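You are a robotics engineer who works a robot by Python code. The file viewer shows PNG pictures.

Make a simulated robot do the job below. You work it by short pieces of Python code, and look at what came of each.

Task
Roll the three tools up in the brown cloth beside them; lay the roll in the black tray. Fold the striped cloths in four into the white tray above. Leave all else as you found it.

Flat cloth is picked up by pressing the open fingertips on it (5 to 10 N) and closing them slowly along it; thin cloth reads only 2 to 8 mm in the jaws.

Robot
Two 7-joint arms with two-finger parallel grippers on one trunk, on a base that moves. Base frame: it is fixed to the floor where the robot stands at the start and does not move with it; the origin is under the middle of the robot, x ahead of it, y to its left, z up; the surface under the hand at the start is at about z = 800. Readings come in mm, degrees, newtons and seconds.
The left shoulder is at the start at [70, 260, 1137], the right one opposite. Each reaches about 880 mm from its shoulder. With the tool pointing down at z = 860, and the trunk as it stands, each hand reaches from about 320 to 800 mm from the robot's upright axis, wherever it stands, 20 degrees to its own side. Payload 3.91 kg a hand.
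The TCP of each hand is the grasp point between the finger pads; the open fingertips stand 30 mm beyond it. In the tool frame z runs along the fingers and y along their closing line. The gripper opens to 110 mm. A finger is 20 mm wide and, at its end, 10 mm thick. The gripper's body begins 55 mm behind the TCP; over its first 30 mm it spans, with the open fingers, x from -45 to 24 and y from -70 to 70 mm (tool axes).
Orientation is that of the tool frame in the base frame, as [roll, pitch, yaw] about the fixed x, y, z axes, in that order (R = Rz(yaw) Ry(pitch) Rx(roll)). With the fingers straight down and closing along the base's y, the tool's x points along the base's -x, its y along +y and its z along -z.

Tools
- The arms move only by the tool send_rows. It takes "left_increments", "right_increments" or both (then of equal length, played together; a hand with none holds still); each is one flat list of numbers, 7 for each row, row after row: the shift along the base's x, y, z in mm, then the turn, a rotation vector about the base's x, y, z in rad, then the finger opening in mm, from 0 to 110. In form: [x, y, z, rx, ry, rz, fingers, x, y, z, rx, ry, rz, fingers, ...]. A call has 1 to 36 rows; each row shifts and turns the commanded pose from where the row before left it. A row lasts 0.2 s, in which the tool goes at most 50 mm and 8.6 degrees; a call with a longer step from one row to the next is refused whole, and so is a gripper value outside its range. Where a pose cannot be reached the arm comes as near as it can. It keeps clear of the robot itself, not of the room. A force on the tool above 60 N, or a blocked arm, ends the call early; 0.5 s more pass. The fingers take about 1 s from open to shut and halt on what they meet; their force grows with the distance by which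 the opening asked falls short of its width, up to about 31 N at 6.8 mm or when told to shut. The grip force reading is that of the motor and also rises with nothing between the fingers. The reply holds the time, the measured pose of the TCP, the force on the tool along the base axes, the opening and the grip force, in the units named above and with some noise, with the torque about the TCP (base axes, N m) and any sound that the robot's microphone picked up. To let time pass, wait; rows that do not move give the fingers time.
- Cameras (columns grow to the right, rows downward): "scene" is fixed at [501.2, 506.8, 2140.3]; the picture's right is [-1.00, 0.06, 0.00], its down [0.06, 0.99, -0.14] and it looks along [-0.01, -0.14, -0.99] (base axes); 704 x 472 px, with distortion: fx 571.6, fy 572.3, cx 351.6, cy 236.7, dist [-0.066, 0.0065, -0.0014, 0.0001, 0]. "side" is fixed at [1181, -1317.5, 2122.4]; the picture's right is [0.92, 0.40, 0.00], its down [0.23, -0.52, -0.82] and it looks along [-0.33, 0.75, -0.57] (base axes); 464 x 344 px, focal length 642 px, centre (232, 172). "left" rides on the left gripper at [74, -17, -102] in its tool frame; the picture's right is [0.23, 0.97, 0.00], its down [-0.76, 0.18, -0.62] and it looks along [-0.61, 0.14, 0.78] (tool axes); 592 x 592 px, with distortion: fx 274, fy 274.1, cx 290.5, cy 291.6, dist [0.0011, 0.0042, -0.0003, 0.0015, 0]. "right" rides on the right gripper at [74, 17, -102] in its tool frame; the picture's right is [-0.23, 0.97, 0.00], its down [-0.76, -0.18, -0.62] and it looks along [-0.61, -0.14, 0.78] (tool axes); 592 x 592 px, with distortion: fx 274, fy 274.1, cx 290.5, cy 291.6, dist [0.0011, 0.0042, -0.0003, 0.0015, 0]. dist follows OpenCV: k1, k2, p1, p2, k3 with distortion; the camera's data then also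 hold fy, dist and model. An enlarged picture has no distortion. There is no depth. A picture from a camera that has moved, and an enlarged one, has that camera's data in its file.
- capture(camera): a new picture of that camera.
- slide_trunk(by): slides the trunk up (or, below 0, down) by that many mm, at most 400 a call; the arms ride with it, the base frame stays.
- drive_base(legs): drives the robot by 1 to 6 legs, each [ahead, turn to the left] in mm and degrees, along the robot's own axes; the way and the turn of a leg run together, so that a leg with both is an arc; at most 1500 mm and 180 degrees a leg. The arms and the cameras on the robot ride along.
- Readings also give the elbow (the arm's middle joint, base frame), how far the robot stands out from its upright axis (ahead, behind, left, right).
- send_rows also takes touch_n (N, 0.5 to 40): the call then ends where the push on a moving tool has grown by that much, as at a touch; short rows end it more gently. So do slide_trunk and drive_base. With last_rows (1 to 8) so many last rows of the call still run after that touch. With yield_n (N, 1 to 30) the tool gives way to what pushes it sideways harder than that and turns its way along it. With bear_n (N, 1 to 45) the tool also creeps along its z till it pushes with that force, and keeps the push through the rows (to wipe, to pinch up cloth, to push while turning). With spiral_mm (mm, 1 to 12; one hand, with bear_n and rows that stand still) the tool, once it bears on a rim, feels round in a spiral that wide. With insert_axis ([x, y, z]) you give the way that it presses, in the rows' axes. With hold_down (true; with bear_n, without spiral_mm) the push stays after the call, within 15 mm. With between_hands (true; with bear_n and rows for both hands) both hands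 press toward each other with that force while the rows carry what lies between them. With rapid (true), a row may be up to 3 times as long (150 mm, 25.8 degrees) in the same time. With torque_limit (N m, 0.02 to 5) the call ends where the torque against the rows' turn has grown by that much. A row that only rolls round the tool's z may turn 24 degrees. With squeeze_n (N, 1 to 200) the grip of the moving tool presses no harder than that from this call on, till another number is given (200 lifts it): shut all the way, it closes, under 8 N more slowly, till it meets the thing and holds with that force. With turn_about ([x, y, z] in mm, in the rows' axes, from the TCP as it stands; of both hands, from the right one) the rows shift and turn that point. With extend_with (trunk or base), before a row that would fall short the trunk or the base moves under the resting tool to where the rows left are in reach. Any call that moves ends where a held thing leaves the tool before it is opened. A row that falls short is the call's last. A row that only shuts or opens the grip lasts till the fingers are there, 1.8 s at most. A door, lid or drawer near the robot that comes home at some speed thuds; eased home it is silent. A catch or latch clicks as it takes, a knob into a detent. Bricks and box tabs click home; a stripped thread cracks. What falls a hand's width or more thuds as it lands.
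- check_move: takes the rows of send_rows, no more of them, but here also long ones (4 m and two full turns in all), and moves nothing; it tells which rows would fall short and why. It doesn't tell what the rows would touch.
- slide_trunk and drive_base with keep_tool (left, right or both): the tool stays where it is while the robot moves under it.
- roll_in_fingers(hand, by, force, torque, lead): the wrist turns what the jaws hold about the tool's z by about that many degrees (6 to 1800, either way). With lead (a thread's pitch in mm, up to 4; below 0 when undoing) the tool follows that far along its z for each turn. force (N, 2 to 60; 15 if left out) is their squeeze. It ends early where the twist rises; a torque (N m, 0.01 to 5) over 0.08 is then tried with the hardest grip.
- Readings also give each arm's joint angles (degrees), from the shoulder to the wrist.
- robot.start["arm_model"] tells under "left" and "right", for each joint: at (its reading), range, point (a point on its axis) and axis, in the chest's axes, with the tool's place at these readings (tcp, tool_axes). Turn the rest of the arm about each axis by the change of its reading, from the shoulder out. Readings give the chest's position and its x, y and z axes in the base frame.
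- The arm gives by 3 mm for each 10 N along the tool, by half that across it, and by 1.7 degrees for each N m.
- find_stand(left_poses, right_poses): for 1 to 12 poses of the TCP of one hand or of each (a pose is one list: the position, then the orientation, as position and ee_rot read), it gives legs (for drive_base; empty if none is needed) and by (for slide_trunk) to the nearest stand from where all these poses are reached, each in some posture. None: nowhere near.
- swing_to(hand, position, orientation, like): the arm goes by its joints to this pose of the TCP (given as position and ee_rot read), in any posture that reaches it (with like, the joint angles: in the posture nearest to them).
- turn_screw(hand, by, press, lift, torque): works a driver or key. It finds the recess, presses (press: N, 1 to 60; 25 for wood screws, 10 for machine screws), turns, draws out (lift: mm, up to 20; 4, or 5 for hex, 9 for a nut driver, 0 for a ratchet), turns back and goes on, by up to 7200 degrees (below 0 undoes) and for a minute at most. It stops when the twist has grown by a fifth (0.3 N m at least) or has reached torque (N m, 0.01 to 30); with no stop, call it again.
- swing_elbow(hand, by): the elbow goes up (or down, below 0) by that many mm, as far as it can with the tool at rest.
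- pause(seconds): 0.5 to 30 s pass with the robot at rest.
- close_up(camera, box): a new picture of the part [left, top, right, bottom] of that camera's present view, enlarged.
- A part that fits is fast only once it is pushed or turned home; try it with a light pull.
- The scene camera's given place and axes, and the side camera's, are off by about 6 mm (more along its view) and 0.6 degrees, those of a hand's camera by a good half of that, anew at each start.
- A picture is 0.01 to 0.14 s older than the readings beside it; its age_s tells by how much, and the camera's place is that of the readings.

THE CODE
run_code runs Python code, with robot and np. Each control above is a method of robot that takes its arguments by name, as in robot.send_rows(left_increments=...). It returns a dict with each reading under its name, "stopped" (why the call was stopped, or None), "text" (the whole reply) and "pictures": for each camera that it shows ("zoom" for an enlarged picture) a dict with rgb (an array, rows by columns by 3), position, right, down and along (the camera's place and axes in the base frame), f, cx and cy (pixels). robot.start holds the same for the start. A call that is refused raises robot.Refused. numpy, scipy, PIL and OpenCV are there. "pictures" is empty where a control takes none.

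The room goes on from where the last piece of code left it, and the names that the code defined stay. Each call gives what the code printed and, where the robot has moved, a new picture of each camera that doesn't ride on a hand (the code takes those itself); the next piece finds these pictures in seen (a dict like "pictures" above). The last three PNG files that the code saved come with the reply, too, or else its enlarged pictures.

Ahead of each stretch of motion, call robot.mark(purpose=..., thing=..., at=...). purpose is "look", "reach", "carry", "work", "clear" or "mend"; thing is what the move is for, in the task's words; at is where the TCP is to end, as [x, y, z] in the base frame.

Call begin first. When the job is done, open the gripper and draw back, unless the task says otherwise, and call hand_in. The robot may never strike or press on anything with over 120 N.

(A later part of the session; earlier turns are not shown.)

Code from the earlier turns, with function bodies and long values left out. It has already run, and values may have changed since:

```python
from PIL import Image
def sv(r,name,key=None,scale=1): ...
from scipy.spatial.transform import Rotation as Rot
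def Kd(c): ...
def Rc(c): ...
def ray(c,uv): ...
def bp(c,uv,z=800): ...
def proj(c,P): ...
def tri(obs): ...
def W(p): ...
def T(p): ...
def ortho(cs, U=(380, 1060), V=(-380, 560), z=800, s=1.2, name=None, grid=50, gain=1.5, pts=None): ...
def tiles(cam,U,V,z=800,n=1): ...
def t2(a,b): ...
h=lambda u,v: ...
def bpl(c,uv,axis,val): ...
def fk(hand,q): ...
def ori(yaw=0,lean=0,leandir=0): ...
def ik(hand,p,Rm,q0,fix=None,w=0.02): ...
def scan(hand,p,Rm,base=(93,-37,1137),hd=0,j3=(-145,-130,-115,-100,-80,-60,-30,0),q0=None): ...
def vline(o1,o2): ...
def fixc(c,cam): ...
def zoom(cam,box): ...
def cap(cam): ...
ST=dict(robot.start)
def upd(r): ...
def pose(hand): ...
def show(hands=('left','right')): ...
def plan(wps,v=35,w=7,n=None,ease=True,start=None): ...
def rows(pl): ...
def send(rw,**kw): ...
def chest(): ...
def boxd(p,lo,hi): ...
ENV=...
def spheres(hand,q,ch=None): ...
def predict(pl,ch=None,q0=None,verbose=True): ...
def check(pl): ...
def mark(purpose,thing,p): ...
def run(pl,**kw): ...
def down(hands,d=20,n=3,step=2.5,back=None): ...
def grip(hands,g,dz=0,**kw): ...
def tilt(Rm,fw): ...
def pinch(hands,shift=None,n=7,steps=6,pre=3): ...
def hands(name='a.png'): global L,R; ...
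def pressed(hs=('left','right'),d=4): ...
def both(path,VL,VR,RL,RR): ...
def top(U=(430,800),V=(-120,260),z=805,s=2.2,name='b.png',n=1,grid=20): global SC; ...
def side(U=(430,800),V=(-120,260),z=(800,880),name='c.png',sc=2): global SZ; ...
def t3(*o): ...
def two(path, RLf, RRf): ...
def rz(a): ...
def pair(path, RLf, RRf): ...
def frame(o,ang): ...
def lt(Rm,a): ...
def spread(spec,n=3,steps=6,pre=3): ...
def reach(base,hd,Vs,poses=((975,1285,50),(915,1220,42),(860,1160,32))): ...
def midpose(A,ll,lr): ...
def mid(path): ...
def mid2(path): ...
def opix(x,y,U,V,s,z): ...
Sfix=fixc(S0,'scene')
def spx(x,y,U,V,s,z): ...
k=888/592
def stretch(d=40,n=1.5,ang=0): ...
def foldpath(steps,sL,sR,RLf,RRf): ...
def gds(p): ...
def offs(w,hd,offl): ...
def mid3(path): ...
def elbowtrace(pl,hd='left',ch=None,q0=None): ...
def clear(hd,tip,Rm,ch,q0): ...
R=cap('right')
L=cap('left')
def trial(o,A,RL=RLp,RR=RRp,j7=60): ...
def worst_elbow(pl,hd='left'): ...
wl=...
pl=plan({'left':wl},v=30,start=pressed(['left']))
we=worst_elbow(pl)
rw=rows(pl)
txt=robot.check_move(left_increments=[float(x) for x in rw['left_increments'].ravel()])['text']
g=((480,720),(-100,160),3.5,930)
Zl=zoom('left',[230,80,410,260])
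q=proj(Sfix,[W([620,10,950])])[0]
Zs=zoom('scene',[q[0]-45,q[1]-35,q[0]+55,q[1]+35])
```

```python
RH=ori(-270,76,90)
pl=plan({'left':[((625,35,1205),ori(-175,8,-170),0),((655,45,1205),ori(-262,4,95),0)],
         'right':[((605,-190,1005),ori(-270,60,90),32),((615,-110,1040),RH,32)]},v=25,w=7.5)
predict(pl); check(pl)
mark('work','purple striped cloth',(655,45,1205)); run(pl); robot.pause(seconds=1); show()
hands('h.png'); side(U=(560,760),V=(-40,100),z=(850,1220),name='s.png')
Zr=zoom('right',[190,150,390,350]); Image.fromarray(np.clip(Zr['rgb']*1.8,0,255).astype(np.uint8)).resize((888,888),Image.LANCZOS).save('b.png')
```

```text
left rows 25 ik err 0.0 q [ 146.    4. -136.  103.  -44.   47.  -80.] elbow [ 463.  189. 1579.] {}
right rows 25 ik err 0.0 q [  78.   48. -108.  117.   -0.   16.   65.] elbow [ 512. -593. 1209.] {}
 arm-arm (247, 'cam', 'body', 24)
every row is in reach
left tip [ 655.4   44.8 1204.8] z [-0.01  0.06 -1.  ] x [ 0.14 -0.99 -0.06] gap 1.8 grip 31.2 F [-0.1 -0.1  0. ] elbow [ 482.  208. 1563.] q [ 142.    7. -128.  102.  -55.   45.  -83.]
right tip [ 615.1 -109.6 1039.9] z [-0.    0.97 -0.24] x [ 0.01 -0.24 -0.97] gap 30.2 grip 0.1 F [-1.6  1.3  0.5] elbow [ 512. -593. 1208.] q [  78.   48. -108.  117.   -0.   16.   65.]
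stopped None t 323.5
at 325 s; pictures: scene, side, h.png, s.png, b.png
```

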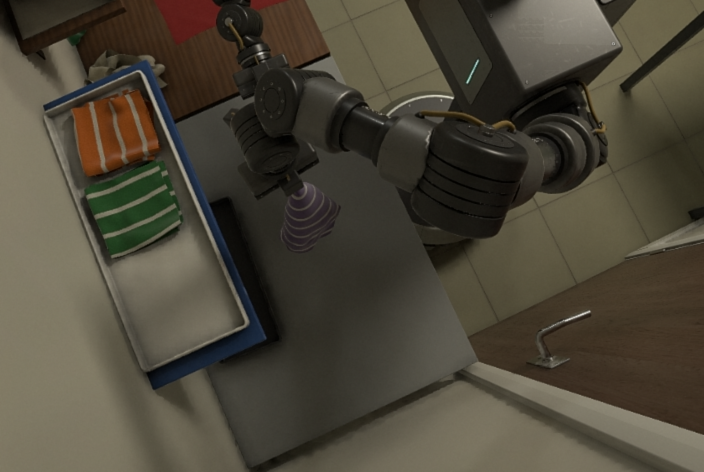

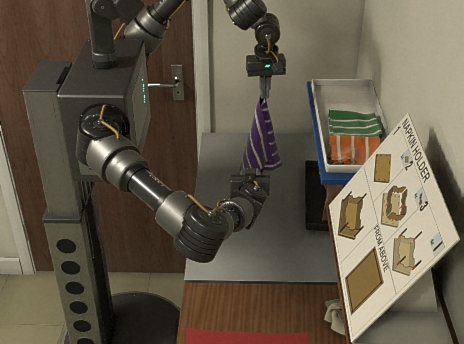

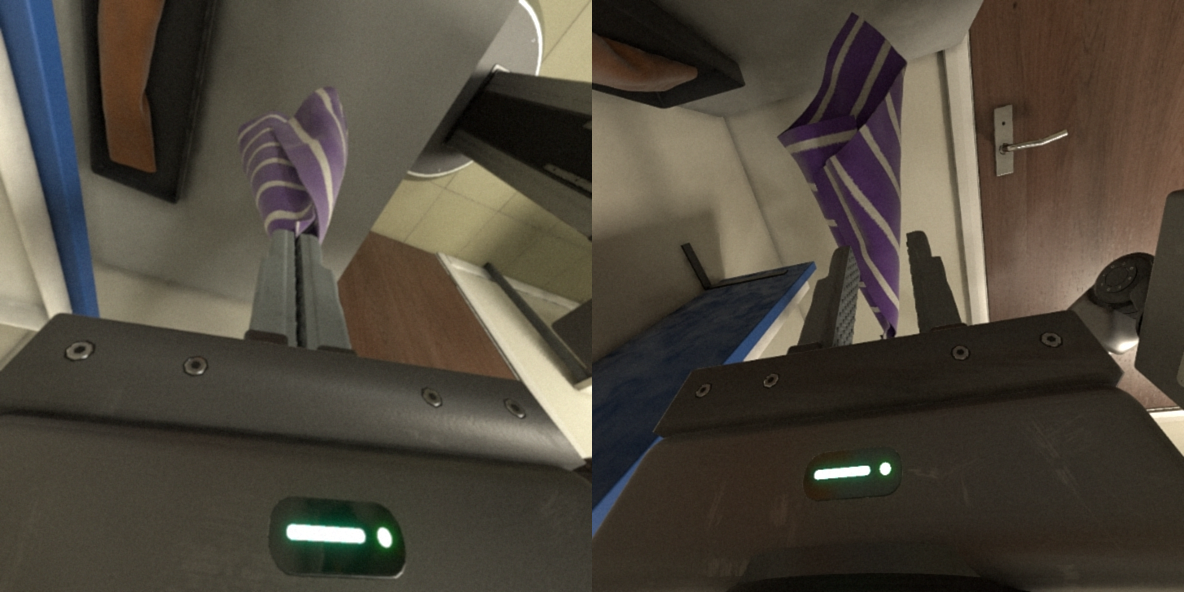

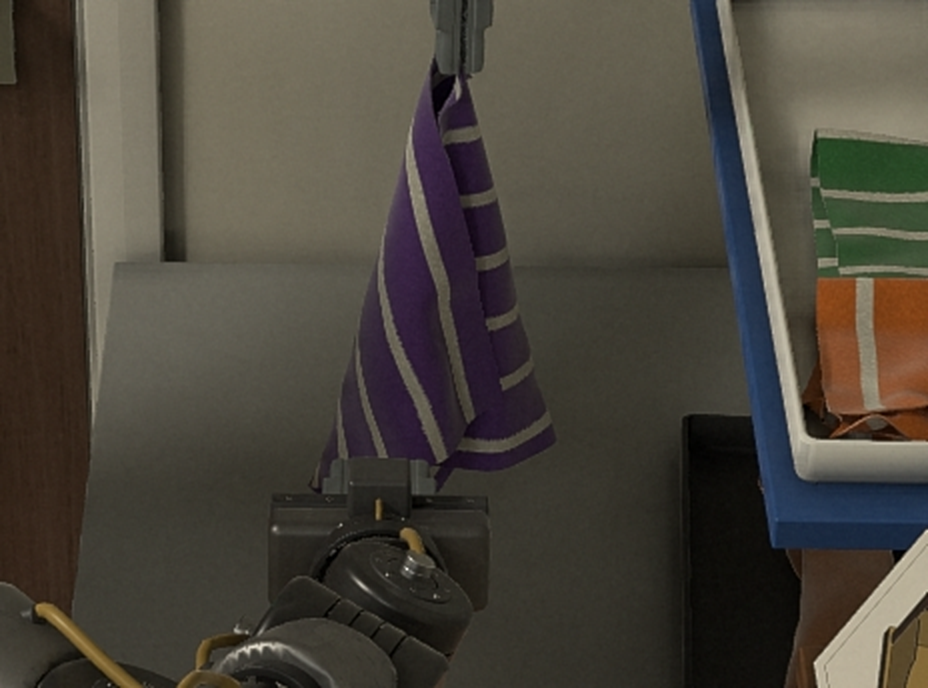

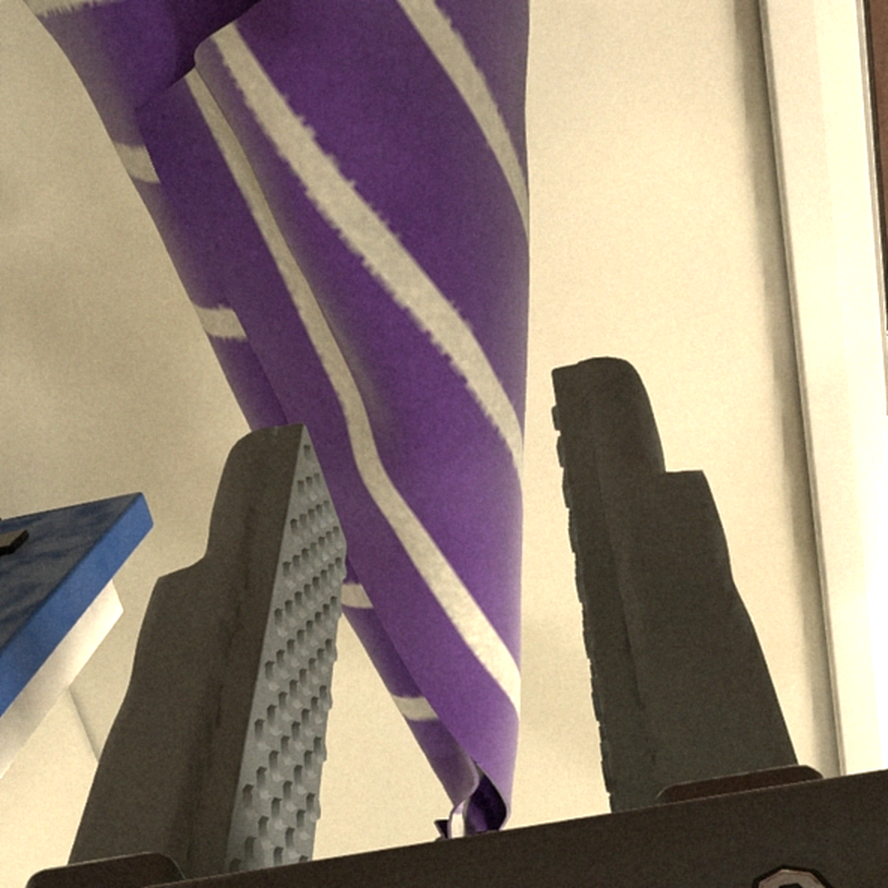

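```python
hands('h.png')
Zr=zoom('right',[160,0,360,200]); Image.fromarray(np.clip(Zr['rgb']*1.5,0,255).astype(np.uint8)).resize((888,888),Image.LANCZOS).save('a.png')
Zl=zoom('left',[210,70,390,250]); Image.fromarray(np.clip(Zl['rgb']*1.3,0,255).astype(np.uint8)).resize((888,888),Image.LANCZOS).save('b.png')
top(U=(540,760),V=(-60,160),z=980,s=3.8,name='c.png')
```

```text
at 325 s; pictures: a.png, b.png, c.png
```

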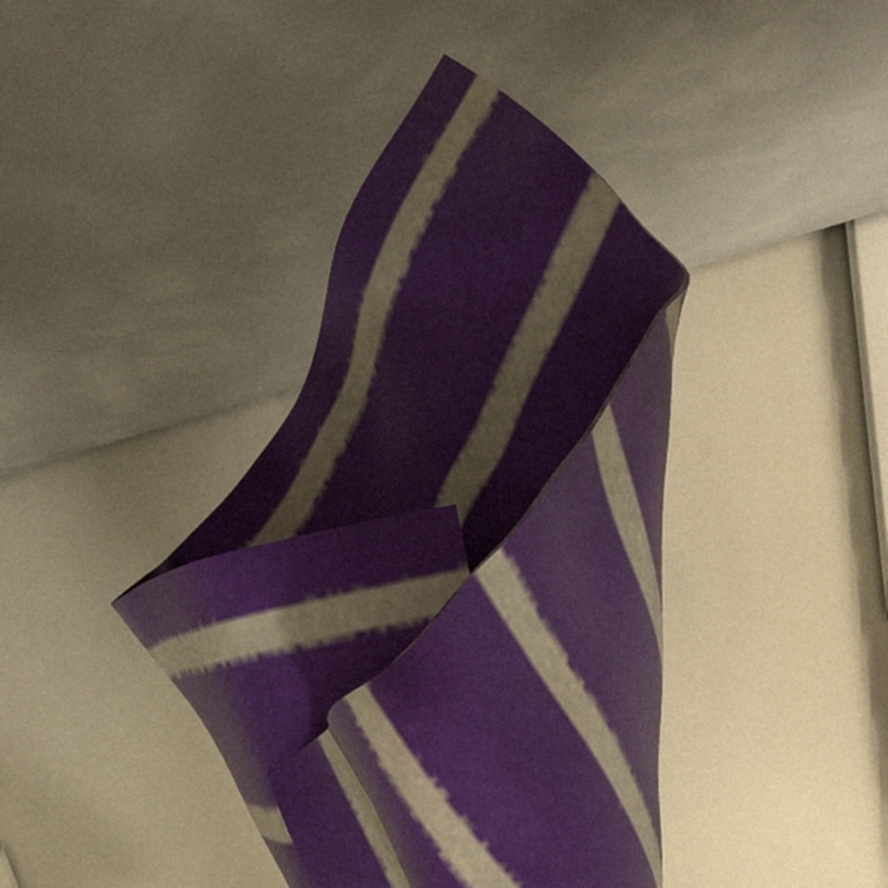

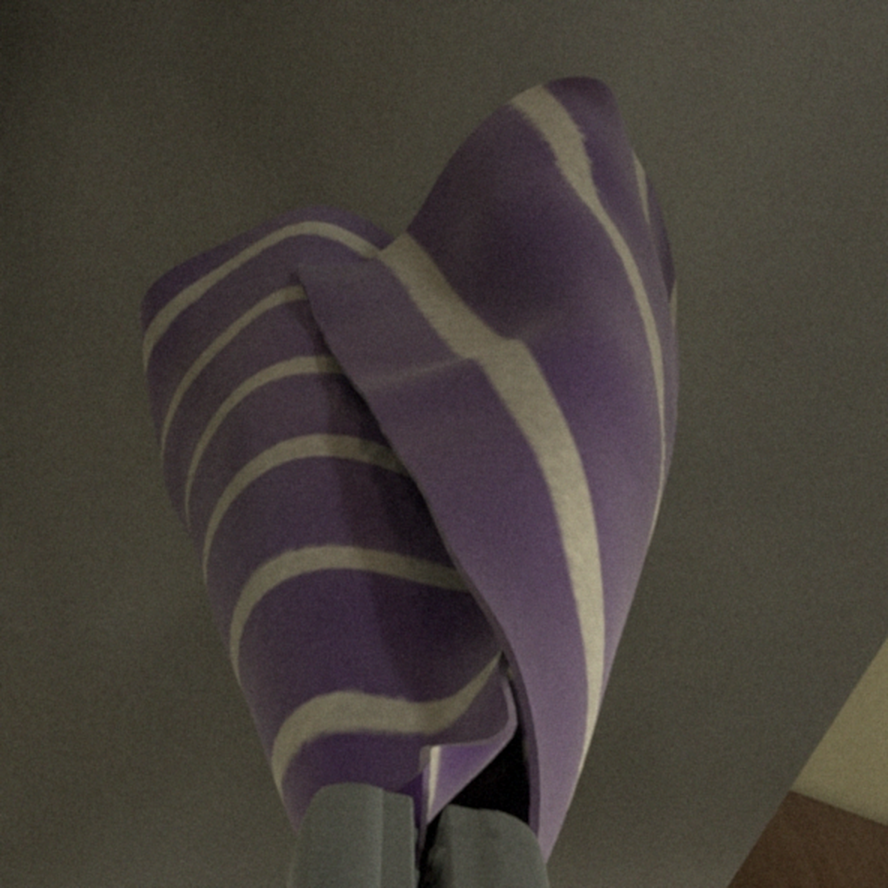

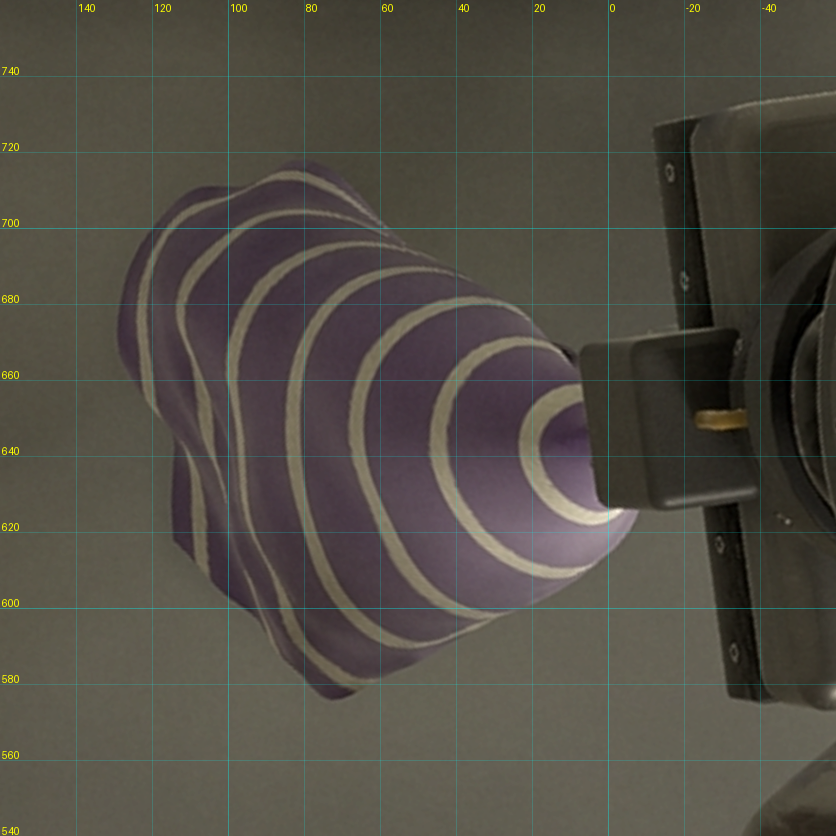

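```python
g=((540,760),(-60,160),3.8,980)
print('outer corner',t3((Zr,(272/k,775/k)),(Zl,(297/k,268/k))),t3((Zr,(272/k,775/k)),(SZ,h(501,403))))
print('inner corner',bpl(Zr,(456/k,506/k),1,25).round())
print('lowest',t3((Zr,(445/k,55/k)),spx(173,540,*g)))
pL,RL0=pose('left')
RLt=rz(-78)@RL0
pl=plan({'left':[((660,45,1205),rz(-39)@RL0,0),((668,45,1205),RLt,0)],'right':[((620,-100,1060),RH,32),((625,-85,1075),RH,32)]},v=25,w=6)
predict(pl); check(pl)
```

```text
outer corner (array([684.3,  37.2, 991.3]), array([1.9, 1.9])) (array([682.7,  36.9, 991.3]), array([0.4, 0.4]))
inner corner [627.  25. 953.]
lowest (array([615. ,  96.6, 860.1]), array([0.4, 0.4]))
left rows 15 ik err 0.0 q [ 147.    5. -138.  104.  -40.   43. -156.] elbow [ 459.  200. 1582.] {}
right rows 15 ik err 0.0 q [  81.   45. -105.  117.   -2.   13.   70.] elbow [ 529. -578. 1224.] {}
 arm-arm (203, 'body', 'body', 14)
every row is in reach
at 325 s; pictures: scene, side
```

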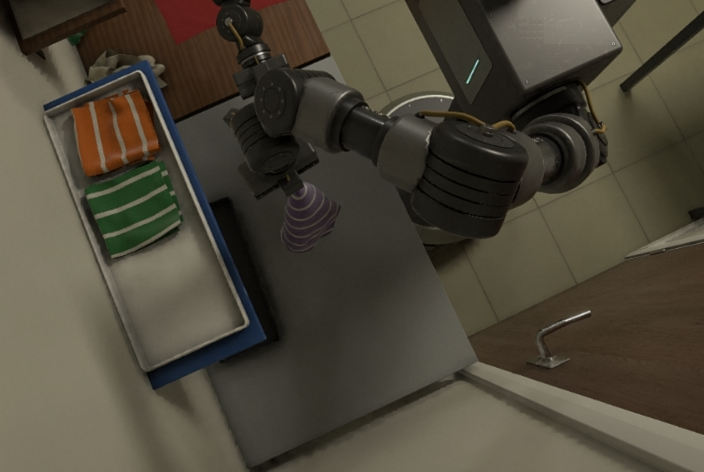

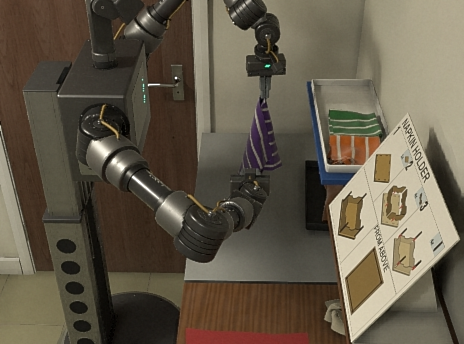

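```python
pl=plan({'left':[((655,45,1205),RLt,0)],'right':[((642,-70,1062),RH,32)]},v=25,w=6)
predict(pl)
mark('reach','purple striped cloth',(650,35,1000)); run(pl); robot.pause(seconds=1); show()
hands('h.png'); side(U=(560,760),V=(-40,100),z=(900,1220),name='s.png')
Zr=zoom('right',[170,30,410,270]); Image.fromarray(np.clip(Zr['rgb']*1.5,0,255).astype(np.uint8)).resize((888,888),Image.LANCZOS).save('a.png')
Zl=zoom('left',[210,70,390,250]); Image.fromarray(np.clip(Zl['rgb']*1.3,0,255).astype(np.uint8)).resize((888,888),Image.LANCZOS).save('b.png')
```

```text
left rows 15 ik err 0.0 q [ 148.    6. -136.  107.  -41.   42. -154.] elbow [ 454.  206. 1585.] {}
right rows 15 ik err 0.0 q [  80.   41. -105.  113.   -1.   14.   70.] elbow [ 541. -560. 1216.] {}
 arm-arm (203, 'body', 'body', 14)
left tip [ 654.7   45.7 1204.9] z [ 0.06  0.02 -1.  ] x [-0.94 -0.34 -0.06] gap 1.8 grip 31.5 F [ 0.  -0.2 -0.3] elbow [ 469.  224. 1572.] q [ 144.    9. -129.  106.  -50.   40. -157.]
right tip [ 642.   -70.5 1062.8] z [ 0.    0.97 -0.24] x [-0.01 -0.24 -0.97] gap 30.2 grip 0.1 F [-1.3  1.5  0.2] elbow [ 539. -561. 1213.] q [  79.   42. -104.  113.   -2.   14.   70.]
stopped None t 328.3
at 331 s; pictures: scene, side, s.png, a.png, b.png
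```

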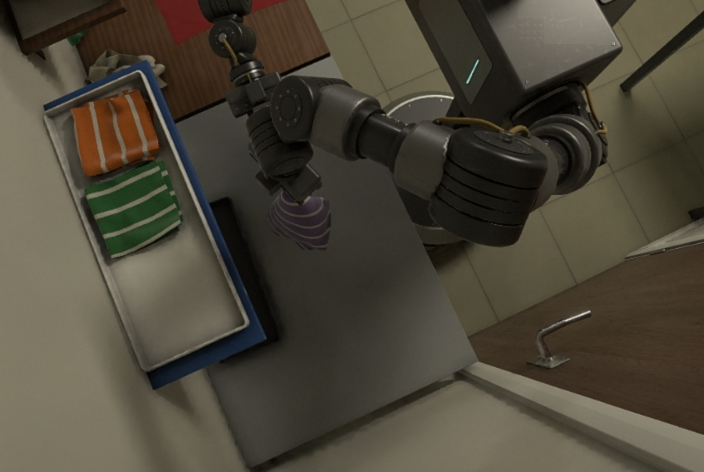

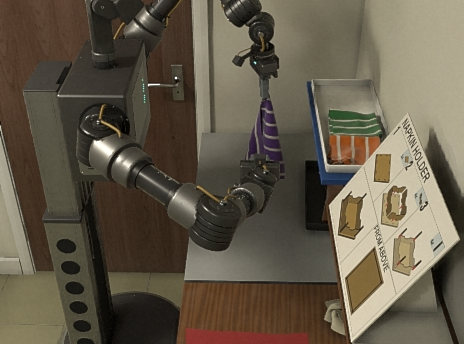

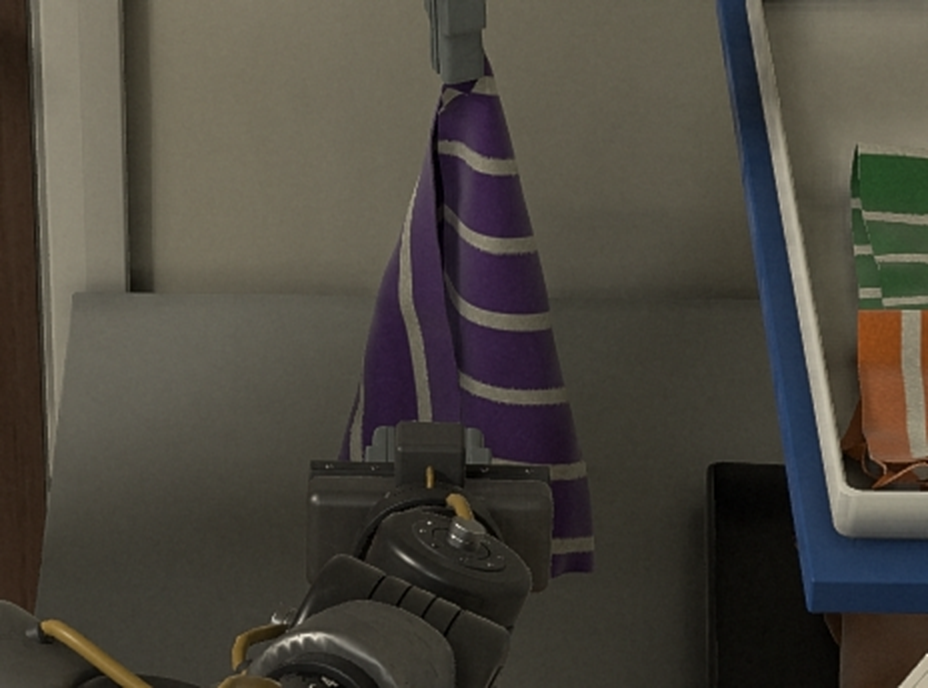

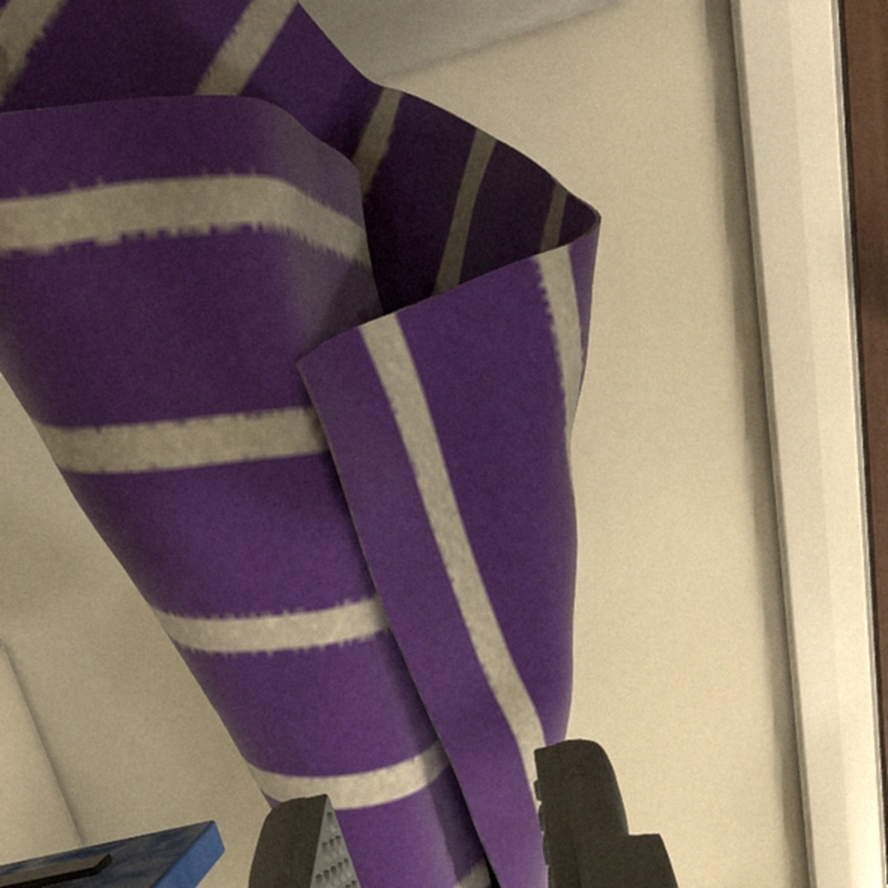

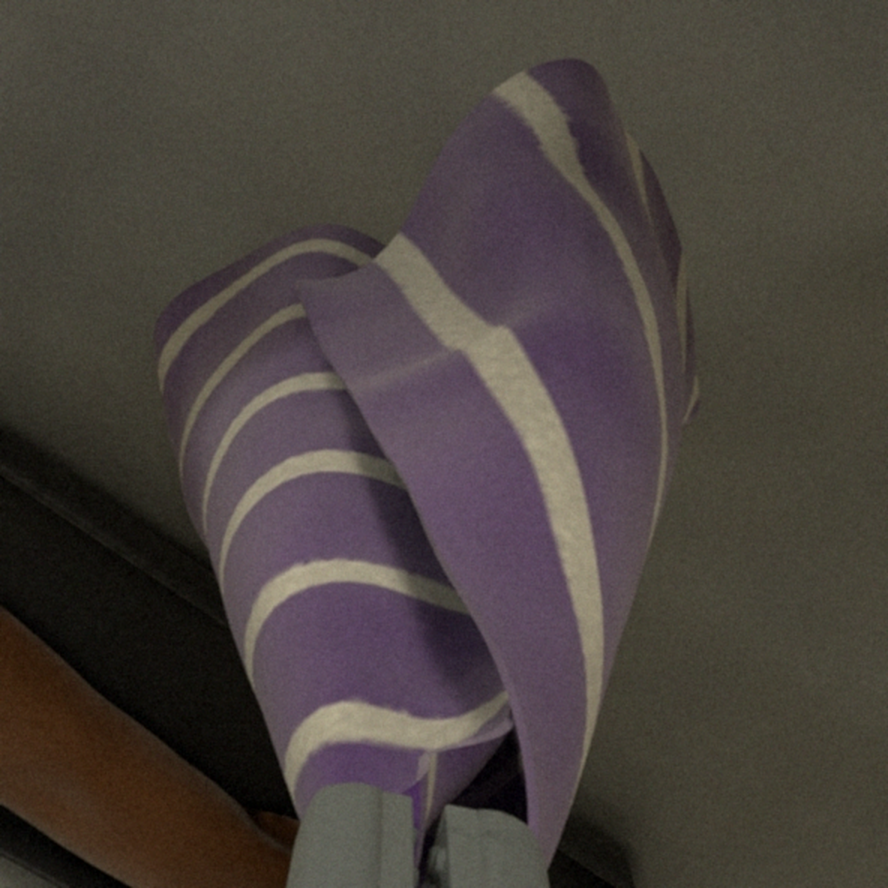

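```python
def curve3(cA,ptsA,cB,polyB):
    polyB=np.array(polyB,float); s=np.r_[0,np.cumsum(np.linalg.norm(np.diff(polyB,axis=0),axis=1))]; ss=np.linspace(0,s[-1],120)
    B=np.c_[np.interp(ss,s,polyB[:,0]),np.interp(ss,s,polyB[:,1])]; out=[]
    for a in ptsA:
        r=[t3((cA,(a[0]/k,a[1]/k)),(cB,(b[0]/k,b[1]/k))) for b in B]; i=int(np.argmin([x[1].sum() for x in r])); out.append((r[i][0],r[i][1][0]))
    return out
for nm,a,b in (('corner',(299,361),(298,283)),('s1',(380,320),(388,248)),('s2',(554,254),(508,80))):
    print(nm,t3((Zr,(a[0]/k,a[1]/k)),(Zl,(b[0]/k,b[1]/k))))
edgeL=[(298,283),(310,325),(345,385),(390,455),(420,530),(455,590),(495,660),(515,720),(527,800)]
for r in curve3(Zr,[(328,450),(358,540),(388,625),(418,700),(455,790),(490,880)],Zl,edgeL): print('edge',r)
s1L=[(388,248),(440,310),(485,345),(530,420),(570,520),(592,620),(597,700),(585,770)]
for r in curve3(Zr,[(410,420),(445,530),(485,640),(525,735)],Zl,s1L): print('stripe1',r)
# inner body stripes: 6th (z~990), 5th, 4th
for nm,pa,pl_ in (('in6',[(200,440),(280,432),(320,430)],[(185,470),(200,410),(240,345),(280,318),(305,310)]),('in5',[(250,635),(320,630),(378,615)],[(205,520),(225,450),(260,405),(305,382),(345,383)]),('in4',[(330,792),(390,785),(438,765)],[(222,570),(245,505),(285,470),(335,460),(405,478)])):
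    for r in curve3(Zr,pa,Zl,pl_): print(nm,r)
```

```text
corner (array([657.7,  15.1, 990.5]), array([2.5, 2.5]))
s1 (array([641.7,  28.6, 985.6]), array([2.2, 2.2]))
s2 (array([603.9,  33.5, 982.2]), array([2.9, 2.9]))
edge (array([ 660.8,   28.5, 1006.5]), np.float64(0.1))
edge (array([ 660.4,   36.2, 1025.4]), np.float64(0.0))
edge (array([ 659.3,   43.9, 1045.7]), np.float64(0.0))
edge (array([ 656.3,   43.9, 1064.9]), np.float64(0.1))
edge (array([ 652.5,   44.6, 1089.7]), np.float64(0.0))
edge (array([ 649. ,   47.4, 1117.2]), np.float64(0.0))
stripe1 (array([ 645.2,   67.7, 1002.2]), np.float64(0.0))
stripe1 (array([ 642.2,   67.1, 1028.4]), np.float64(0.1))
stripe1 (array([ 637.7,   62.5, 1056.6]), np.float64(0.1))
stripe1 (array([ 632.1,   56.2, 1082. ]), np.float64(0.0))
in6 (array([ 682.7,    9.6, 1000.2]), np.float64(0.0))
in6 (array([ 667. ,   11.9, 1002.3]), np.float64(0.0))
in6 (array([ 659.5,   15.7, 1003.5]), np.float64(0.0))
in5 (array([ 686.5,   17.8, 1038.7]), np.float64(0.0))
in5 (array([ 670.7,   17.3, 1041.1]), np.float64(0.0))
in5 (array([ 658.2,   23.3, 1041.4]), np.float64(0.1))
in4 (array([ 680. ,   23.1, 1078.3]), np.float64(0.1))
in4 (array([ 665.3,   23.8, 1079.9]), np.float64(0.0))
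in4 (array([ 654.3,   36.2, 1080.4]), np.float64(0.0))
at 331 s; pictures: none, as the robot has not moved
```

```python
pl=plan({'right':[((630,-25,1098),RH,50),((628,8,1103),RH,50)]},v=20); predict(pl)
mark('reach','purple striped cloth',(650,36,1000)); run(pl); show(['right']); hands('h.png')
Zr=zoom('right',[170,110,410,350]); Image.fromarray(np.clip(Zr['rgb']*1.6,0,255).astype(np.uint8)).resize((888,888),Image.LANCZOS).save('a.png')
Zl=zoom('left',[170,60,410,300]); Image.fromarray(np.clip(Zl['rgb']*1.3,0,255).astype(np.uint8)).resize((888,888),Image.LANCZOS).save('b.png')
```

```text
right rows 7 ik err 0.0 q [  83.   31. -102.  115.   -4.    3.   77.] elbow [ 577. -504. 1227.] {}
right tip [ 628.     8.1 1103.6] z [-0.    0.97 -0.25] x [-0.   -0.25 -0.97] gap 48.8 grip 0.1 F [-1.3  1.6  0.4] elbow [ 578. -504. 1228.] q [  83.   31. -101.  115.   -4.    3.   77.]
stopped None t 332.9
at 333 s; pictures: scene, side, h.png, a.png, b.png
```

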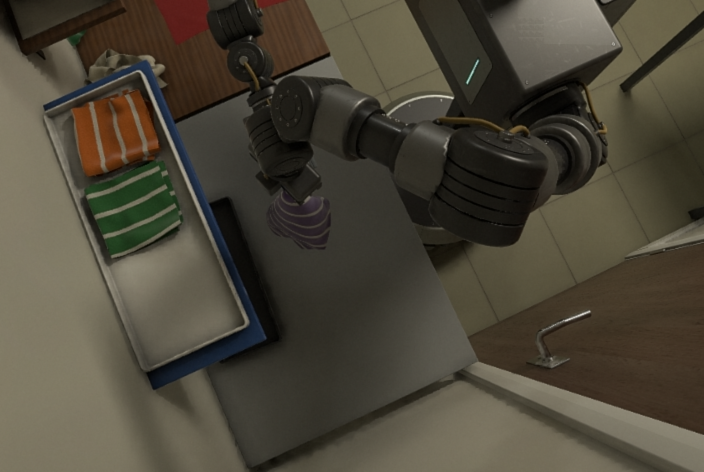

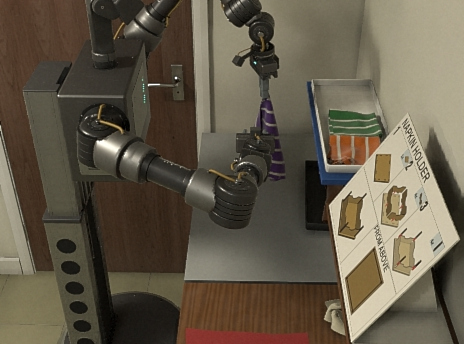

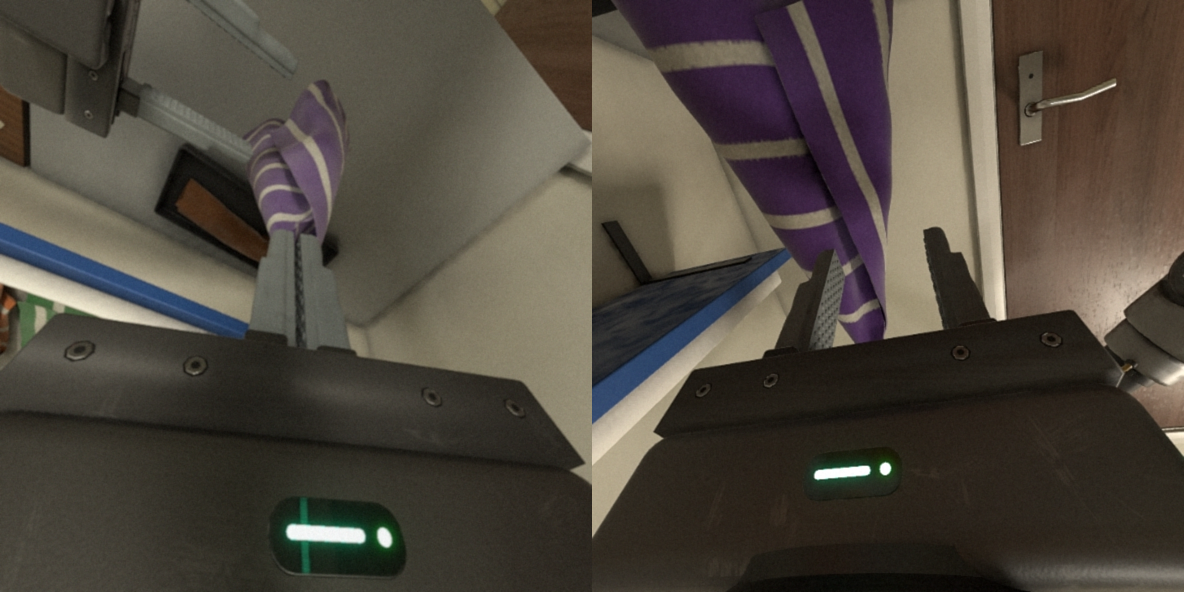

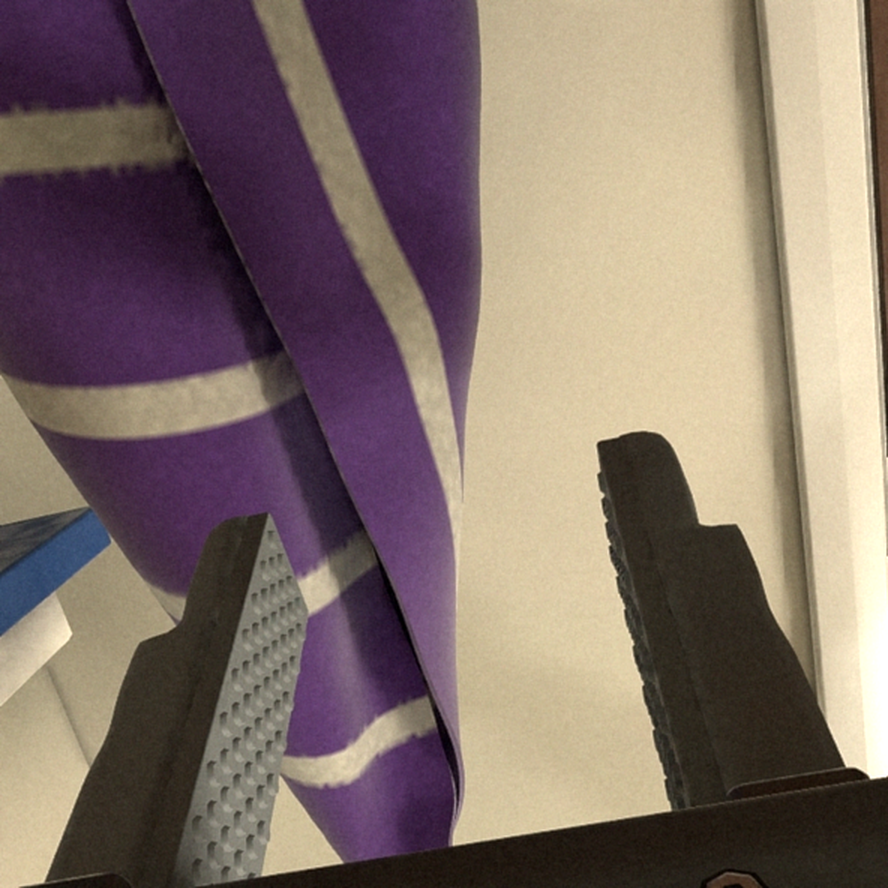

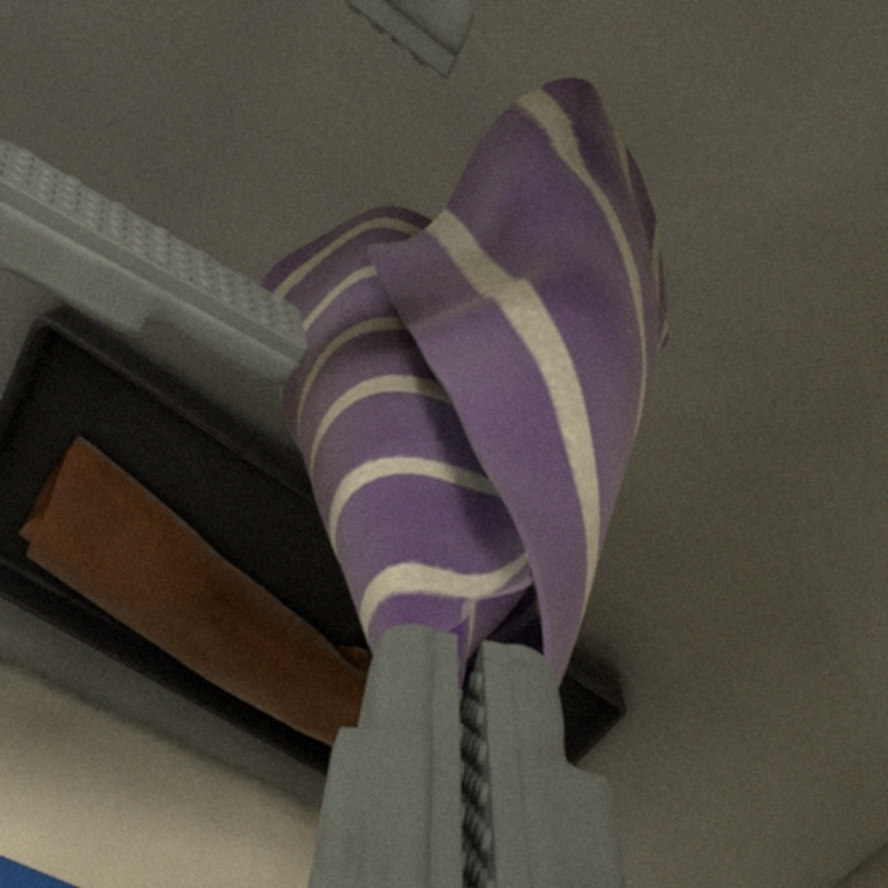

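```python
edgeL=[(368,245),(378,280),(405,325),(440,385),(470,440),(500,500),(525,550),(540,610),(545,650)]
for r in curve3(Zr,[(185,145),(240,260),(298,375),(340,475),(378,555),(415,650),(440,720)],Zl,edgeL): print('edge',r)
for nm,pa,pl_ in (('in5',[(60,140),(170,130)],[(297,425),(310,375),(335,342),(370,325),(403,323)]),('in4',[(100,410),(200,400),(290,372)],[(312,470),(328,425),(360,392),(400,383),(445,395)]),('in3',[(310,595),(370,550)],[(333,520),(350,485),(385,467),(430,468),(495,490)]),('in2',[(330,772),(380,730),(432,715)],[(368,615),(385,585),(415,575),(460,587),(500,582),(525,560)])):
    for r in curve3(Zr,pa,Zl,pl_): print(nm,r)
print('corner',t3((R,(756-592,12)),(Zl,(368/k,245/k))))
print('finger check',t3((Zr,(270/k,514/k)),(Zl,(300/k,308/k))), pose('right')[0]+pose('right')[1]@np.array([10,-24.4,0]))
```

```text
edge (array([ 656.9,   36. , 1044.6]), np.float64(0.0))
edge (array([ 653.6,   36.3, 1062.2]), np.float64(0.0))
edge (array([ 649.3,   35.3, 1081.4]), np.float64(0.0))
edge (array([ 647.7,   39.8, 1100. ]), np.float64(0.0))
edge (array([ 645. ,   40.5, 1116. ]), np.float64(0.0))
edge (array([ 643.8,   46.3, 1138.3]), np.float64(0.0))
edge (array([ 643.3,   51.5, 1156.9]), np.float64(0.0))
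in5 (array([ 668.4,   16.1, 1042.4]), np.float64(0.1))
in5 (array([ 655.8,   26. , 1043.4]), np.float64(0.1))
in4 (array([ 678.9,   22.8, 1078.5]), np.float64(0.0))
in4 (array([ 663.3,   24.5, 1080.6]), np.float64(0.0))
in4 (array([ 652.1,   41.5, 1081.3]), np.float64(0.2))
in3 (array([ 658.4,   36.4, 1119.7]), np.float64(0.0))
in3 (array([ 650.5,   55.1, 1119.4]), np.float64(1.5))
in2 (array([ 665.6,   38.6, 1157.8]), np.float64(0.1))
in2 (array([ 656.6,   52.5, 1157.3]), np.float64(0.1))
in2 (array([ 646.3,   57.1, 1158.4]), np.float64(0.6))
corner (array([655.8,  13.5, 993.4]), array([1.7, 1.7]))
finger check (array([ 651.2,    3.9, 1095.9]), array([0.5, 0.5])) [ 652.36990615    5.69591463 1093.8684179 ]
at 333 s; pictures: none, as the robot has not moved
```

```python
pl=plan({'right':[((632,35,1103),RH,50),((630,62,1103),RH,50)]},v=11); predict(pl)
run(pl); show(['right']); hands('h.png')
Zr=zoom('right',[170,110,410,350]); Image.fromarray(np.clip(Zr['rgb']*1.6,0,255).astype(np.uint8)).resize((888,888),Image.LANCZOS).save('a.png')
Zl=zoom('left',[190,60,430,300]); Image.fromarray(np.clip(Zl['rgb']*1.3,0,255).astype(np.uint8)).resize((888,888),Image.LANCZOS).save('b.png')
```

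```text
right rows 7 ik err 0.0 q [  82.   23. -100.  110.   -4.   -0.   78.] elbow [ 597. -454. 1222.] {}
right tip [ 630.    62.2 1102.8] z [ 0.01  0.97 -0.24] x [ 0.   -0.24 -0.97] gap 48.8 grip 0.1 F [-1.2  1.6  0.5] elbow [ 597. -454. 1223.] q [  82.   23. -101.  110.   -3.   -1.   78.]
stopped None t 335.3
at 337 s; pictures: scene, side, h.png, a.png, b.png
```

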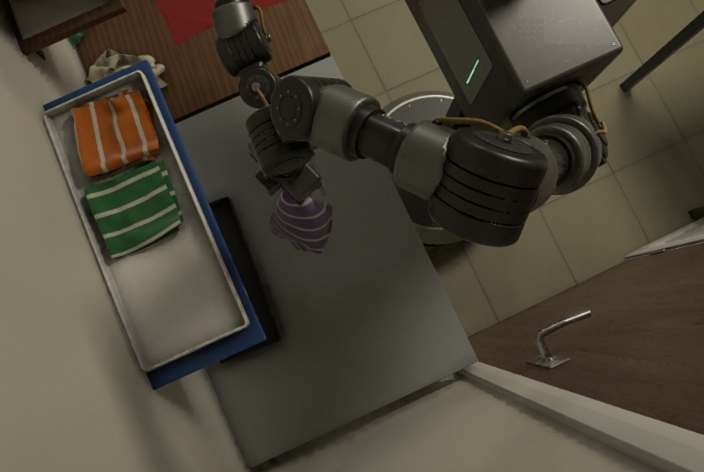

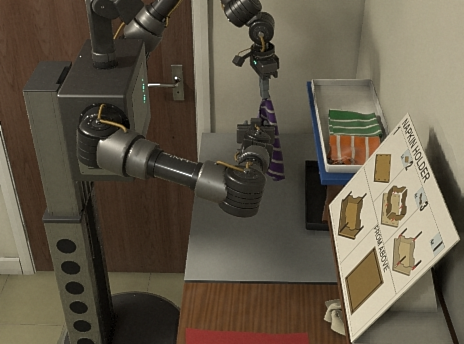

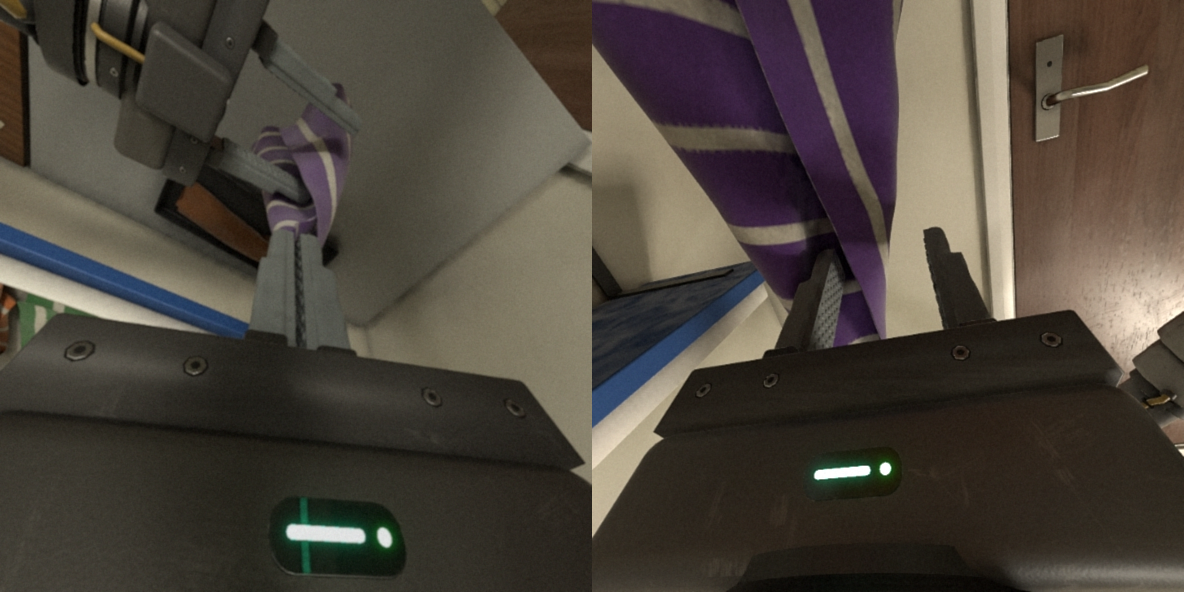

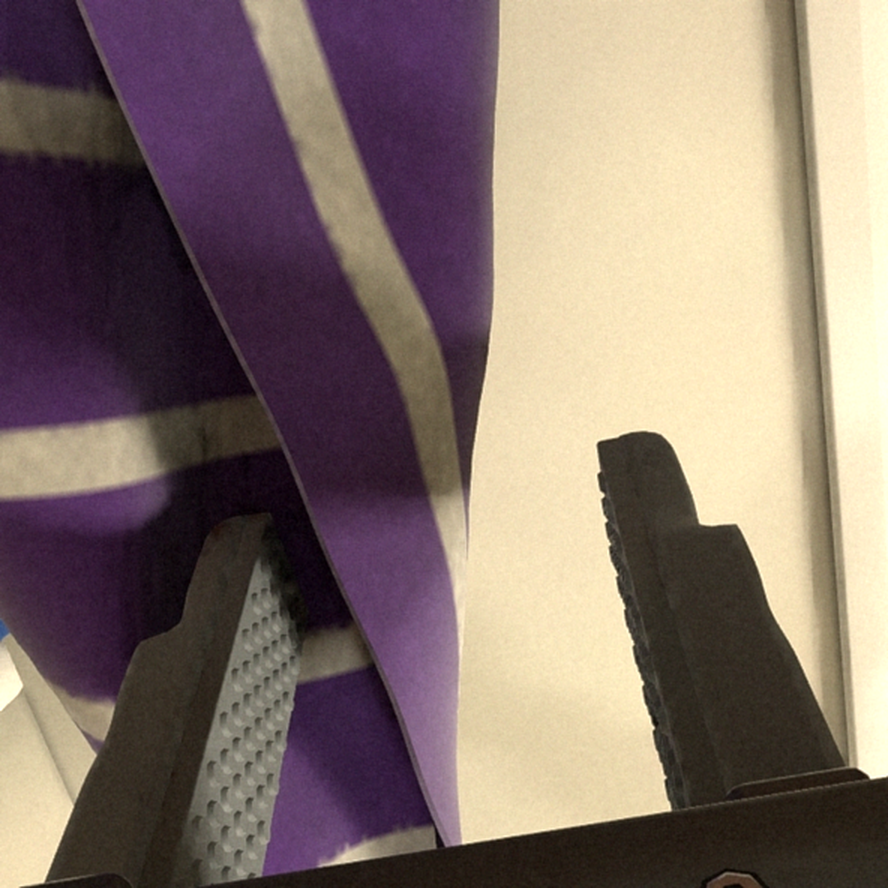

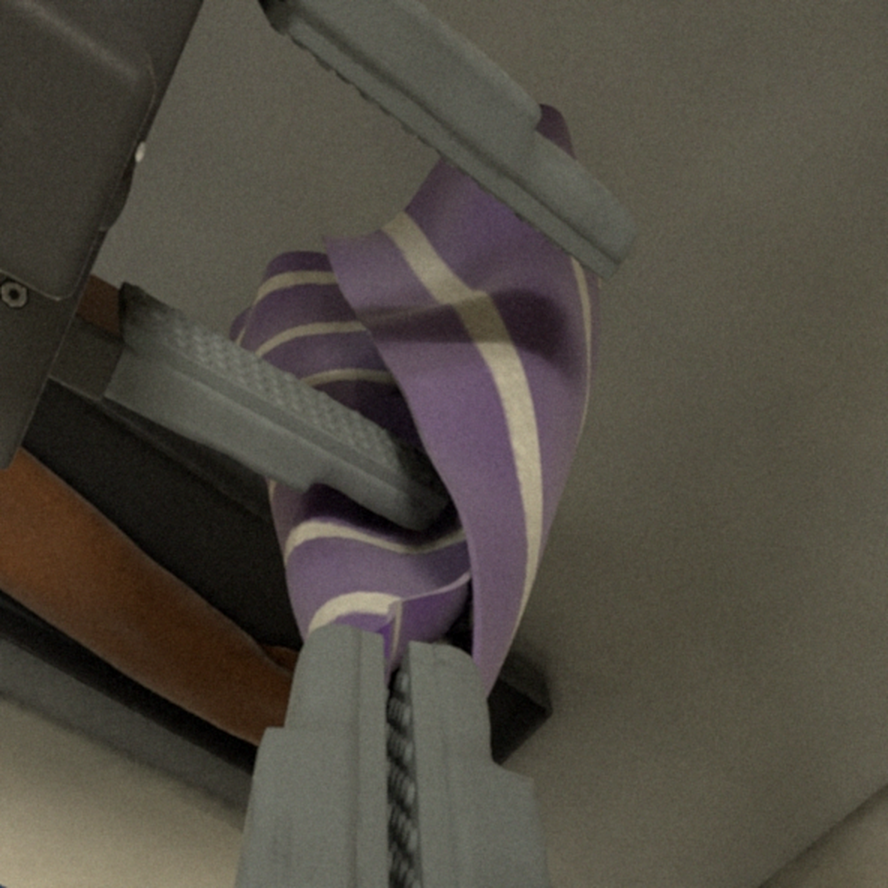

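```python
edgeL=[(322,238),(335,280),(365,328),(400,385),(425,445),(450,490),(468,545),(472,610),(472,655)]
for r in curve3(Zr,[(80,5),(145,160),(210,300),(275,425),(320,545),(370,655),(415,770)],Zl,edgeL): print('edge',r)
for nm,pa,pl_ in (('in5',[(20,115),(140,135)],[(258,352),(290,335),(330,327),(366,326)]),('in4',[(20,462),(150,445),(265,422)],[(270,420),(303,383),(350,374),(395,377)])):
    for r in curve3(Zr,pa,Zl,pl_): print(nm,r)
for z in (988,994,1000): print(T(bp(Zl,(322/k,238/k),z)).round(1),T(bp(Zl,(397/k,222/k),z-5)).round(1))
```

```text
edge (array([ 649.4,   32.2, 1036.1]), np.float64(0.0))
edge (array([ 650.2,   40. , 1049.6]), np.float64(0.0))
edge (array([ 648.3,   41.9, 1065.1]), np.float64(0.0))
edge (array([ 643.9,   38.1, 1080.3]), np.float64(0.0))
edge (array([ 644.8,   46.1, 1098.1]), np.float64(0.0))
edge (array([ 642.1,   45.5, 1114.9]), np.float64(0.0))
edge (array([ 641.1,   49.8, 1136.6]), np.float64(0.0))
in5 (array([ 656.9,   26.8, 1044.5]), np.float64(0.0))
in5 (array([ 648.7,   36.1, 1047.6]), np.float64(0.0))
in4 (array([ 669.7,   25.4, 1076.3]), np.float64(0.0))
in4 (array([ 656.8,   30.4, 1078.3]), np.float64(0.1))
in4 (array([ 646.6,   43.7, 1080.5]), np.float64(0.0))
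[649.5  19.9 988. ] [634.7  36.5 983. ]
[648.3  19.6 994. ] [633.8  35.9 989. ]
[ 647.2   19.3 1000. ] [632.9  35.3 995. ]
at 337 s; pictures: none, as the robot has not moved
```

```python
pl=plan({'right':[((636,68,1095),RH,28),((637,64,1050),RH,20),((637,52,1014),RH,20)]},v=13); predict(pl)
mark('reach','purple striped cloth',(637,45,1003)); run(pl); show(['right']); hands('h.png')
Zr=zoom('right',[170,110,410,350]); Image.fromarray(np.clip(Zr['rgb']*1.6,0,255).astype(np.uint8)).resize((888,888),Image.LANCZOS).save('a.png')
Zl=zoom('left',[190,30,430,270]); Image.fromarray(np.clip(Zl['rgb']*1.3,0,255).astype(np.uint8)).resize((888,888),Image.LANCZOS).save('b.png')
```

```text
right rows 9 ik err 0.0 q [  73.   23. -105.  102.    1.    5.   68.] elbow [ 585. -451. 1167.] {}
right tip [ 637.    51.5 1013.1] z [ 0.    0.97 -0.24] x [-0.   -0.24 -0.97] gap 18.4 grip 0.0 F [-1.3  1.8  0.6] elbow [ 585. -452. 1166.] q [  73.   23. -105.  102.    2.    5.   68.]
stopped None t 339.3
at 339 s; pictures: scene, side, h.png, a.png, b.png
```

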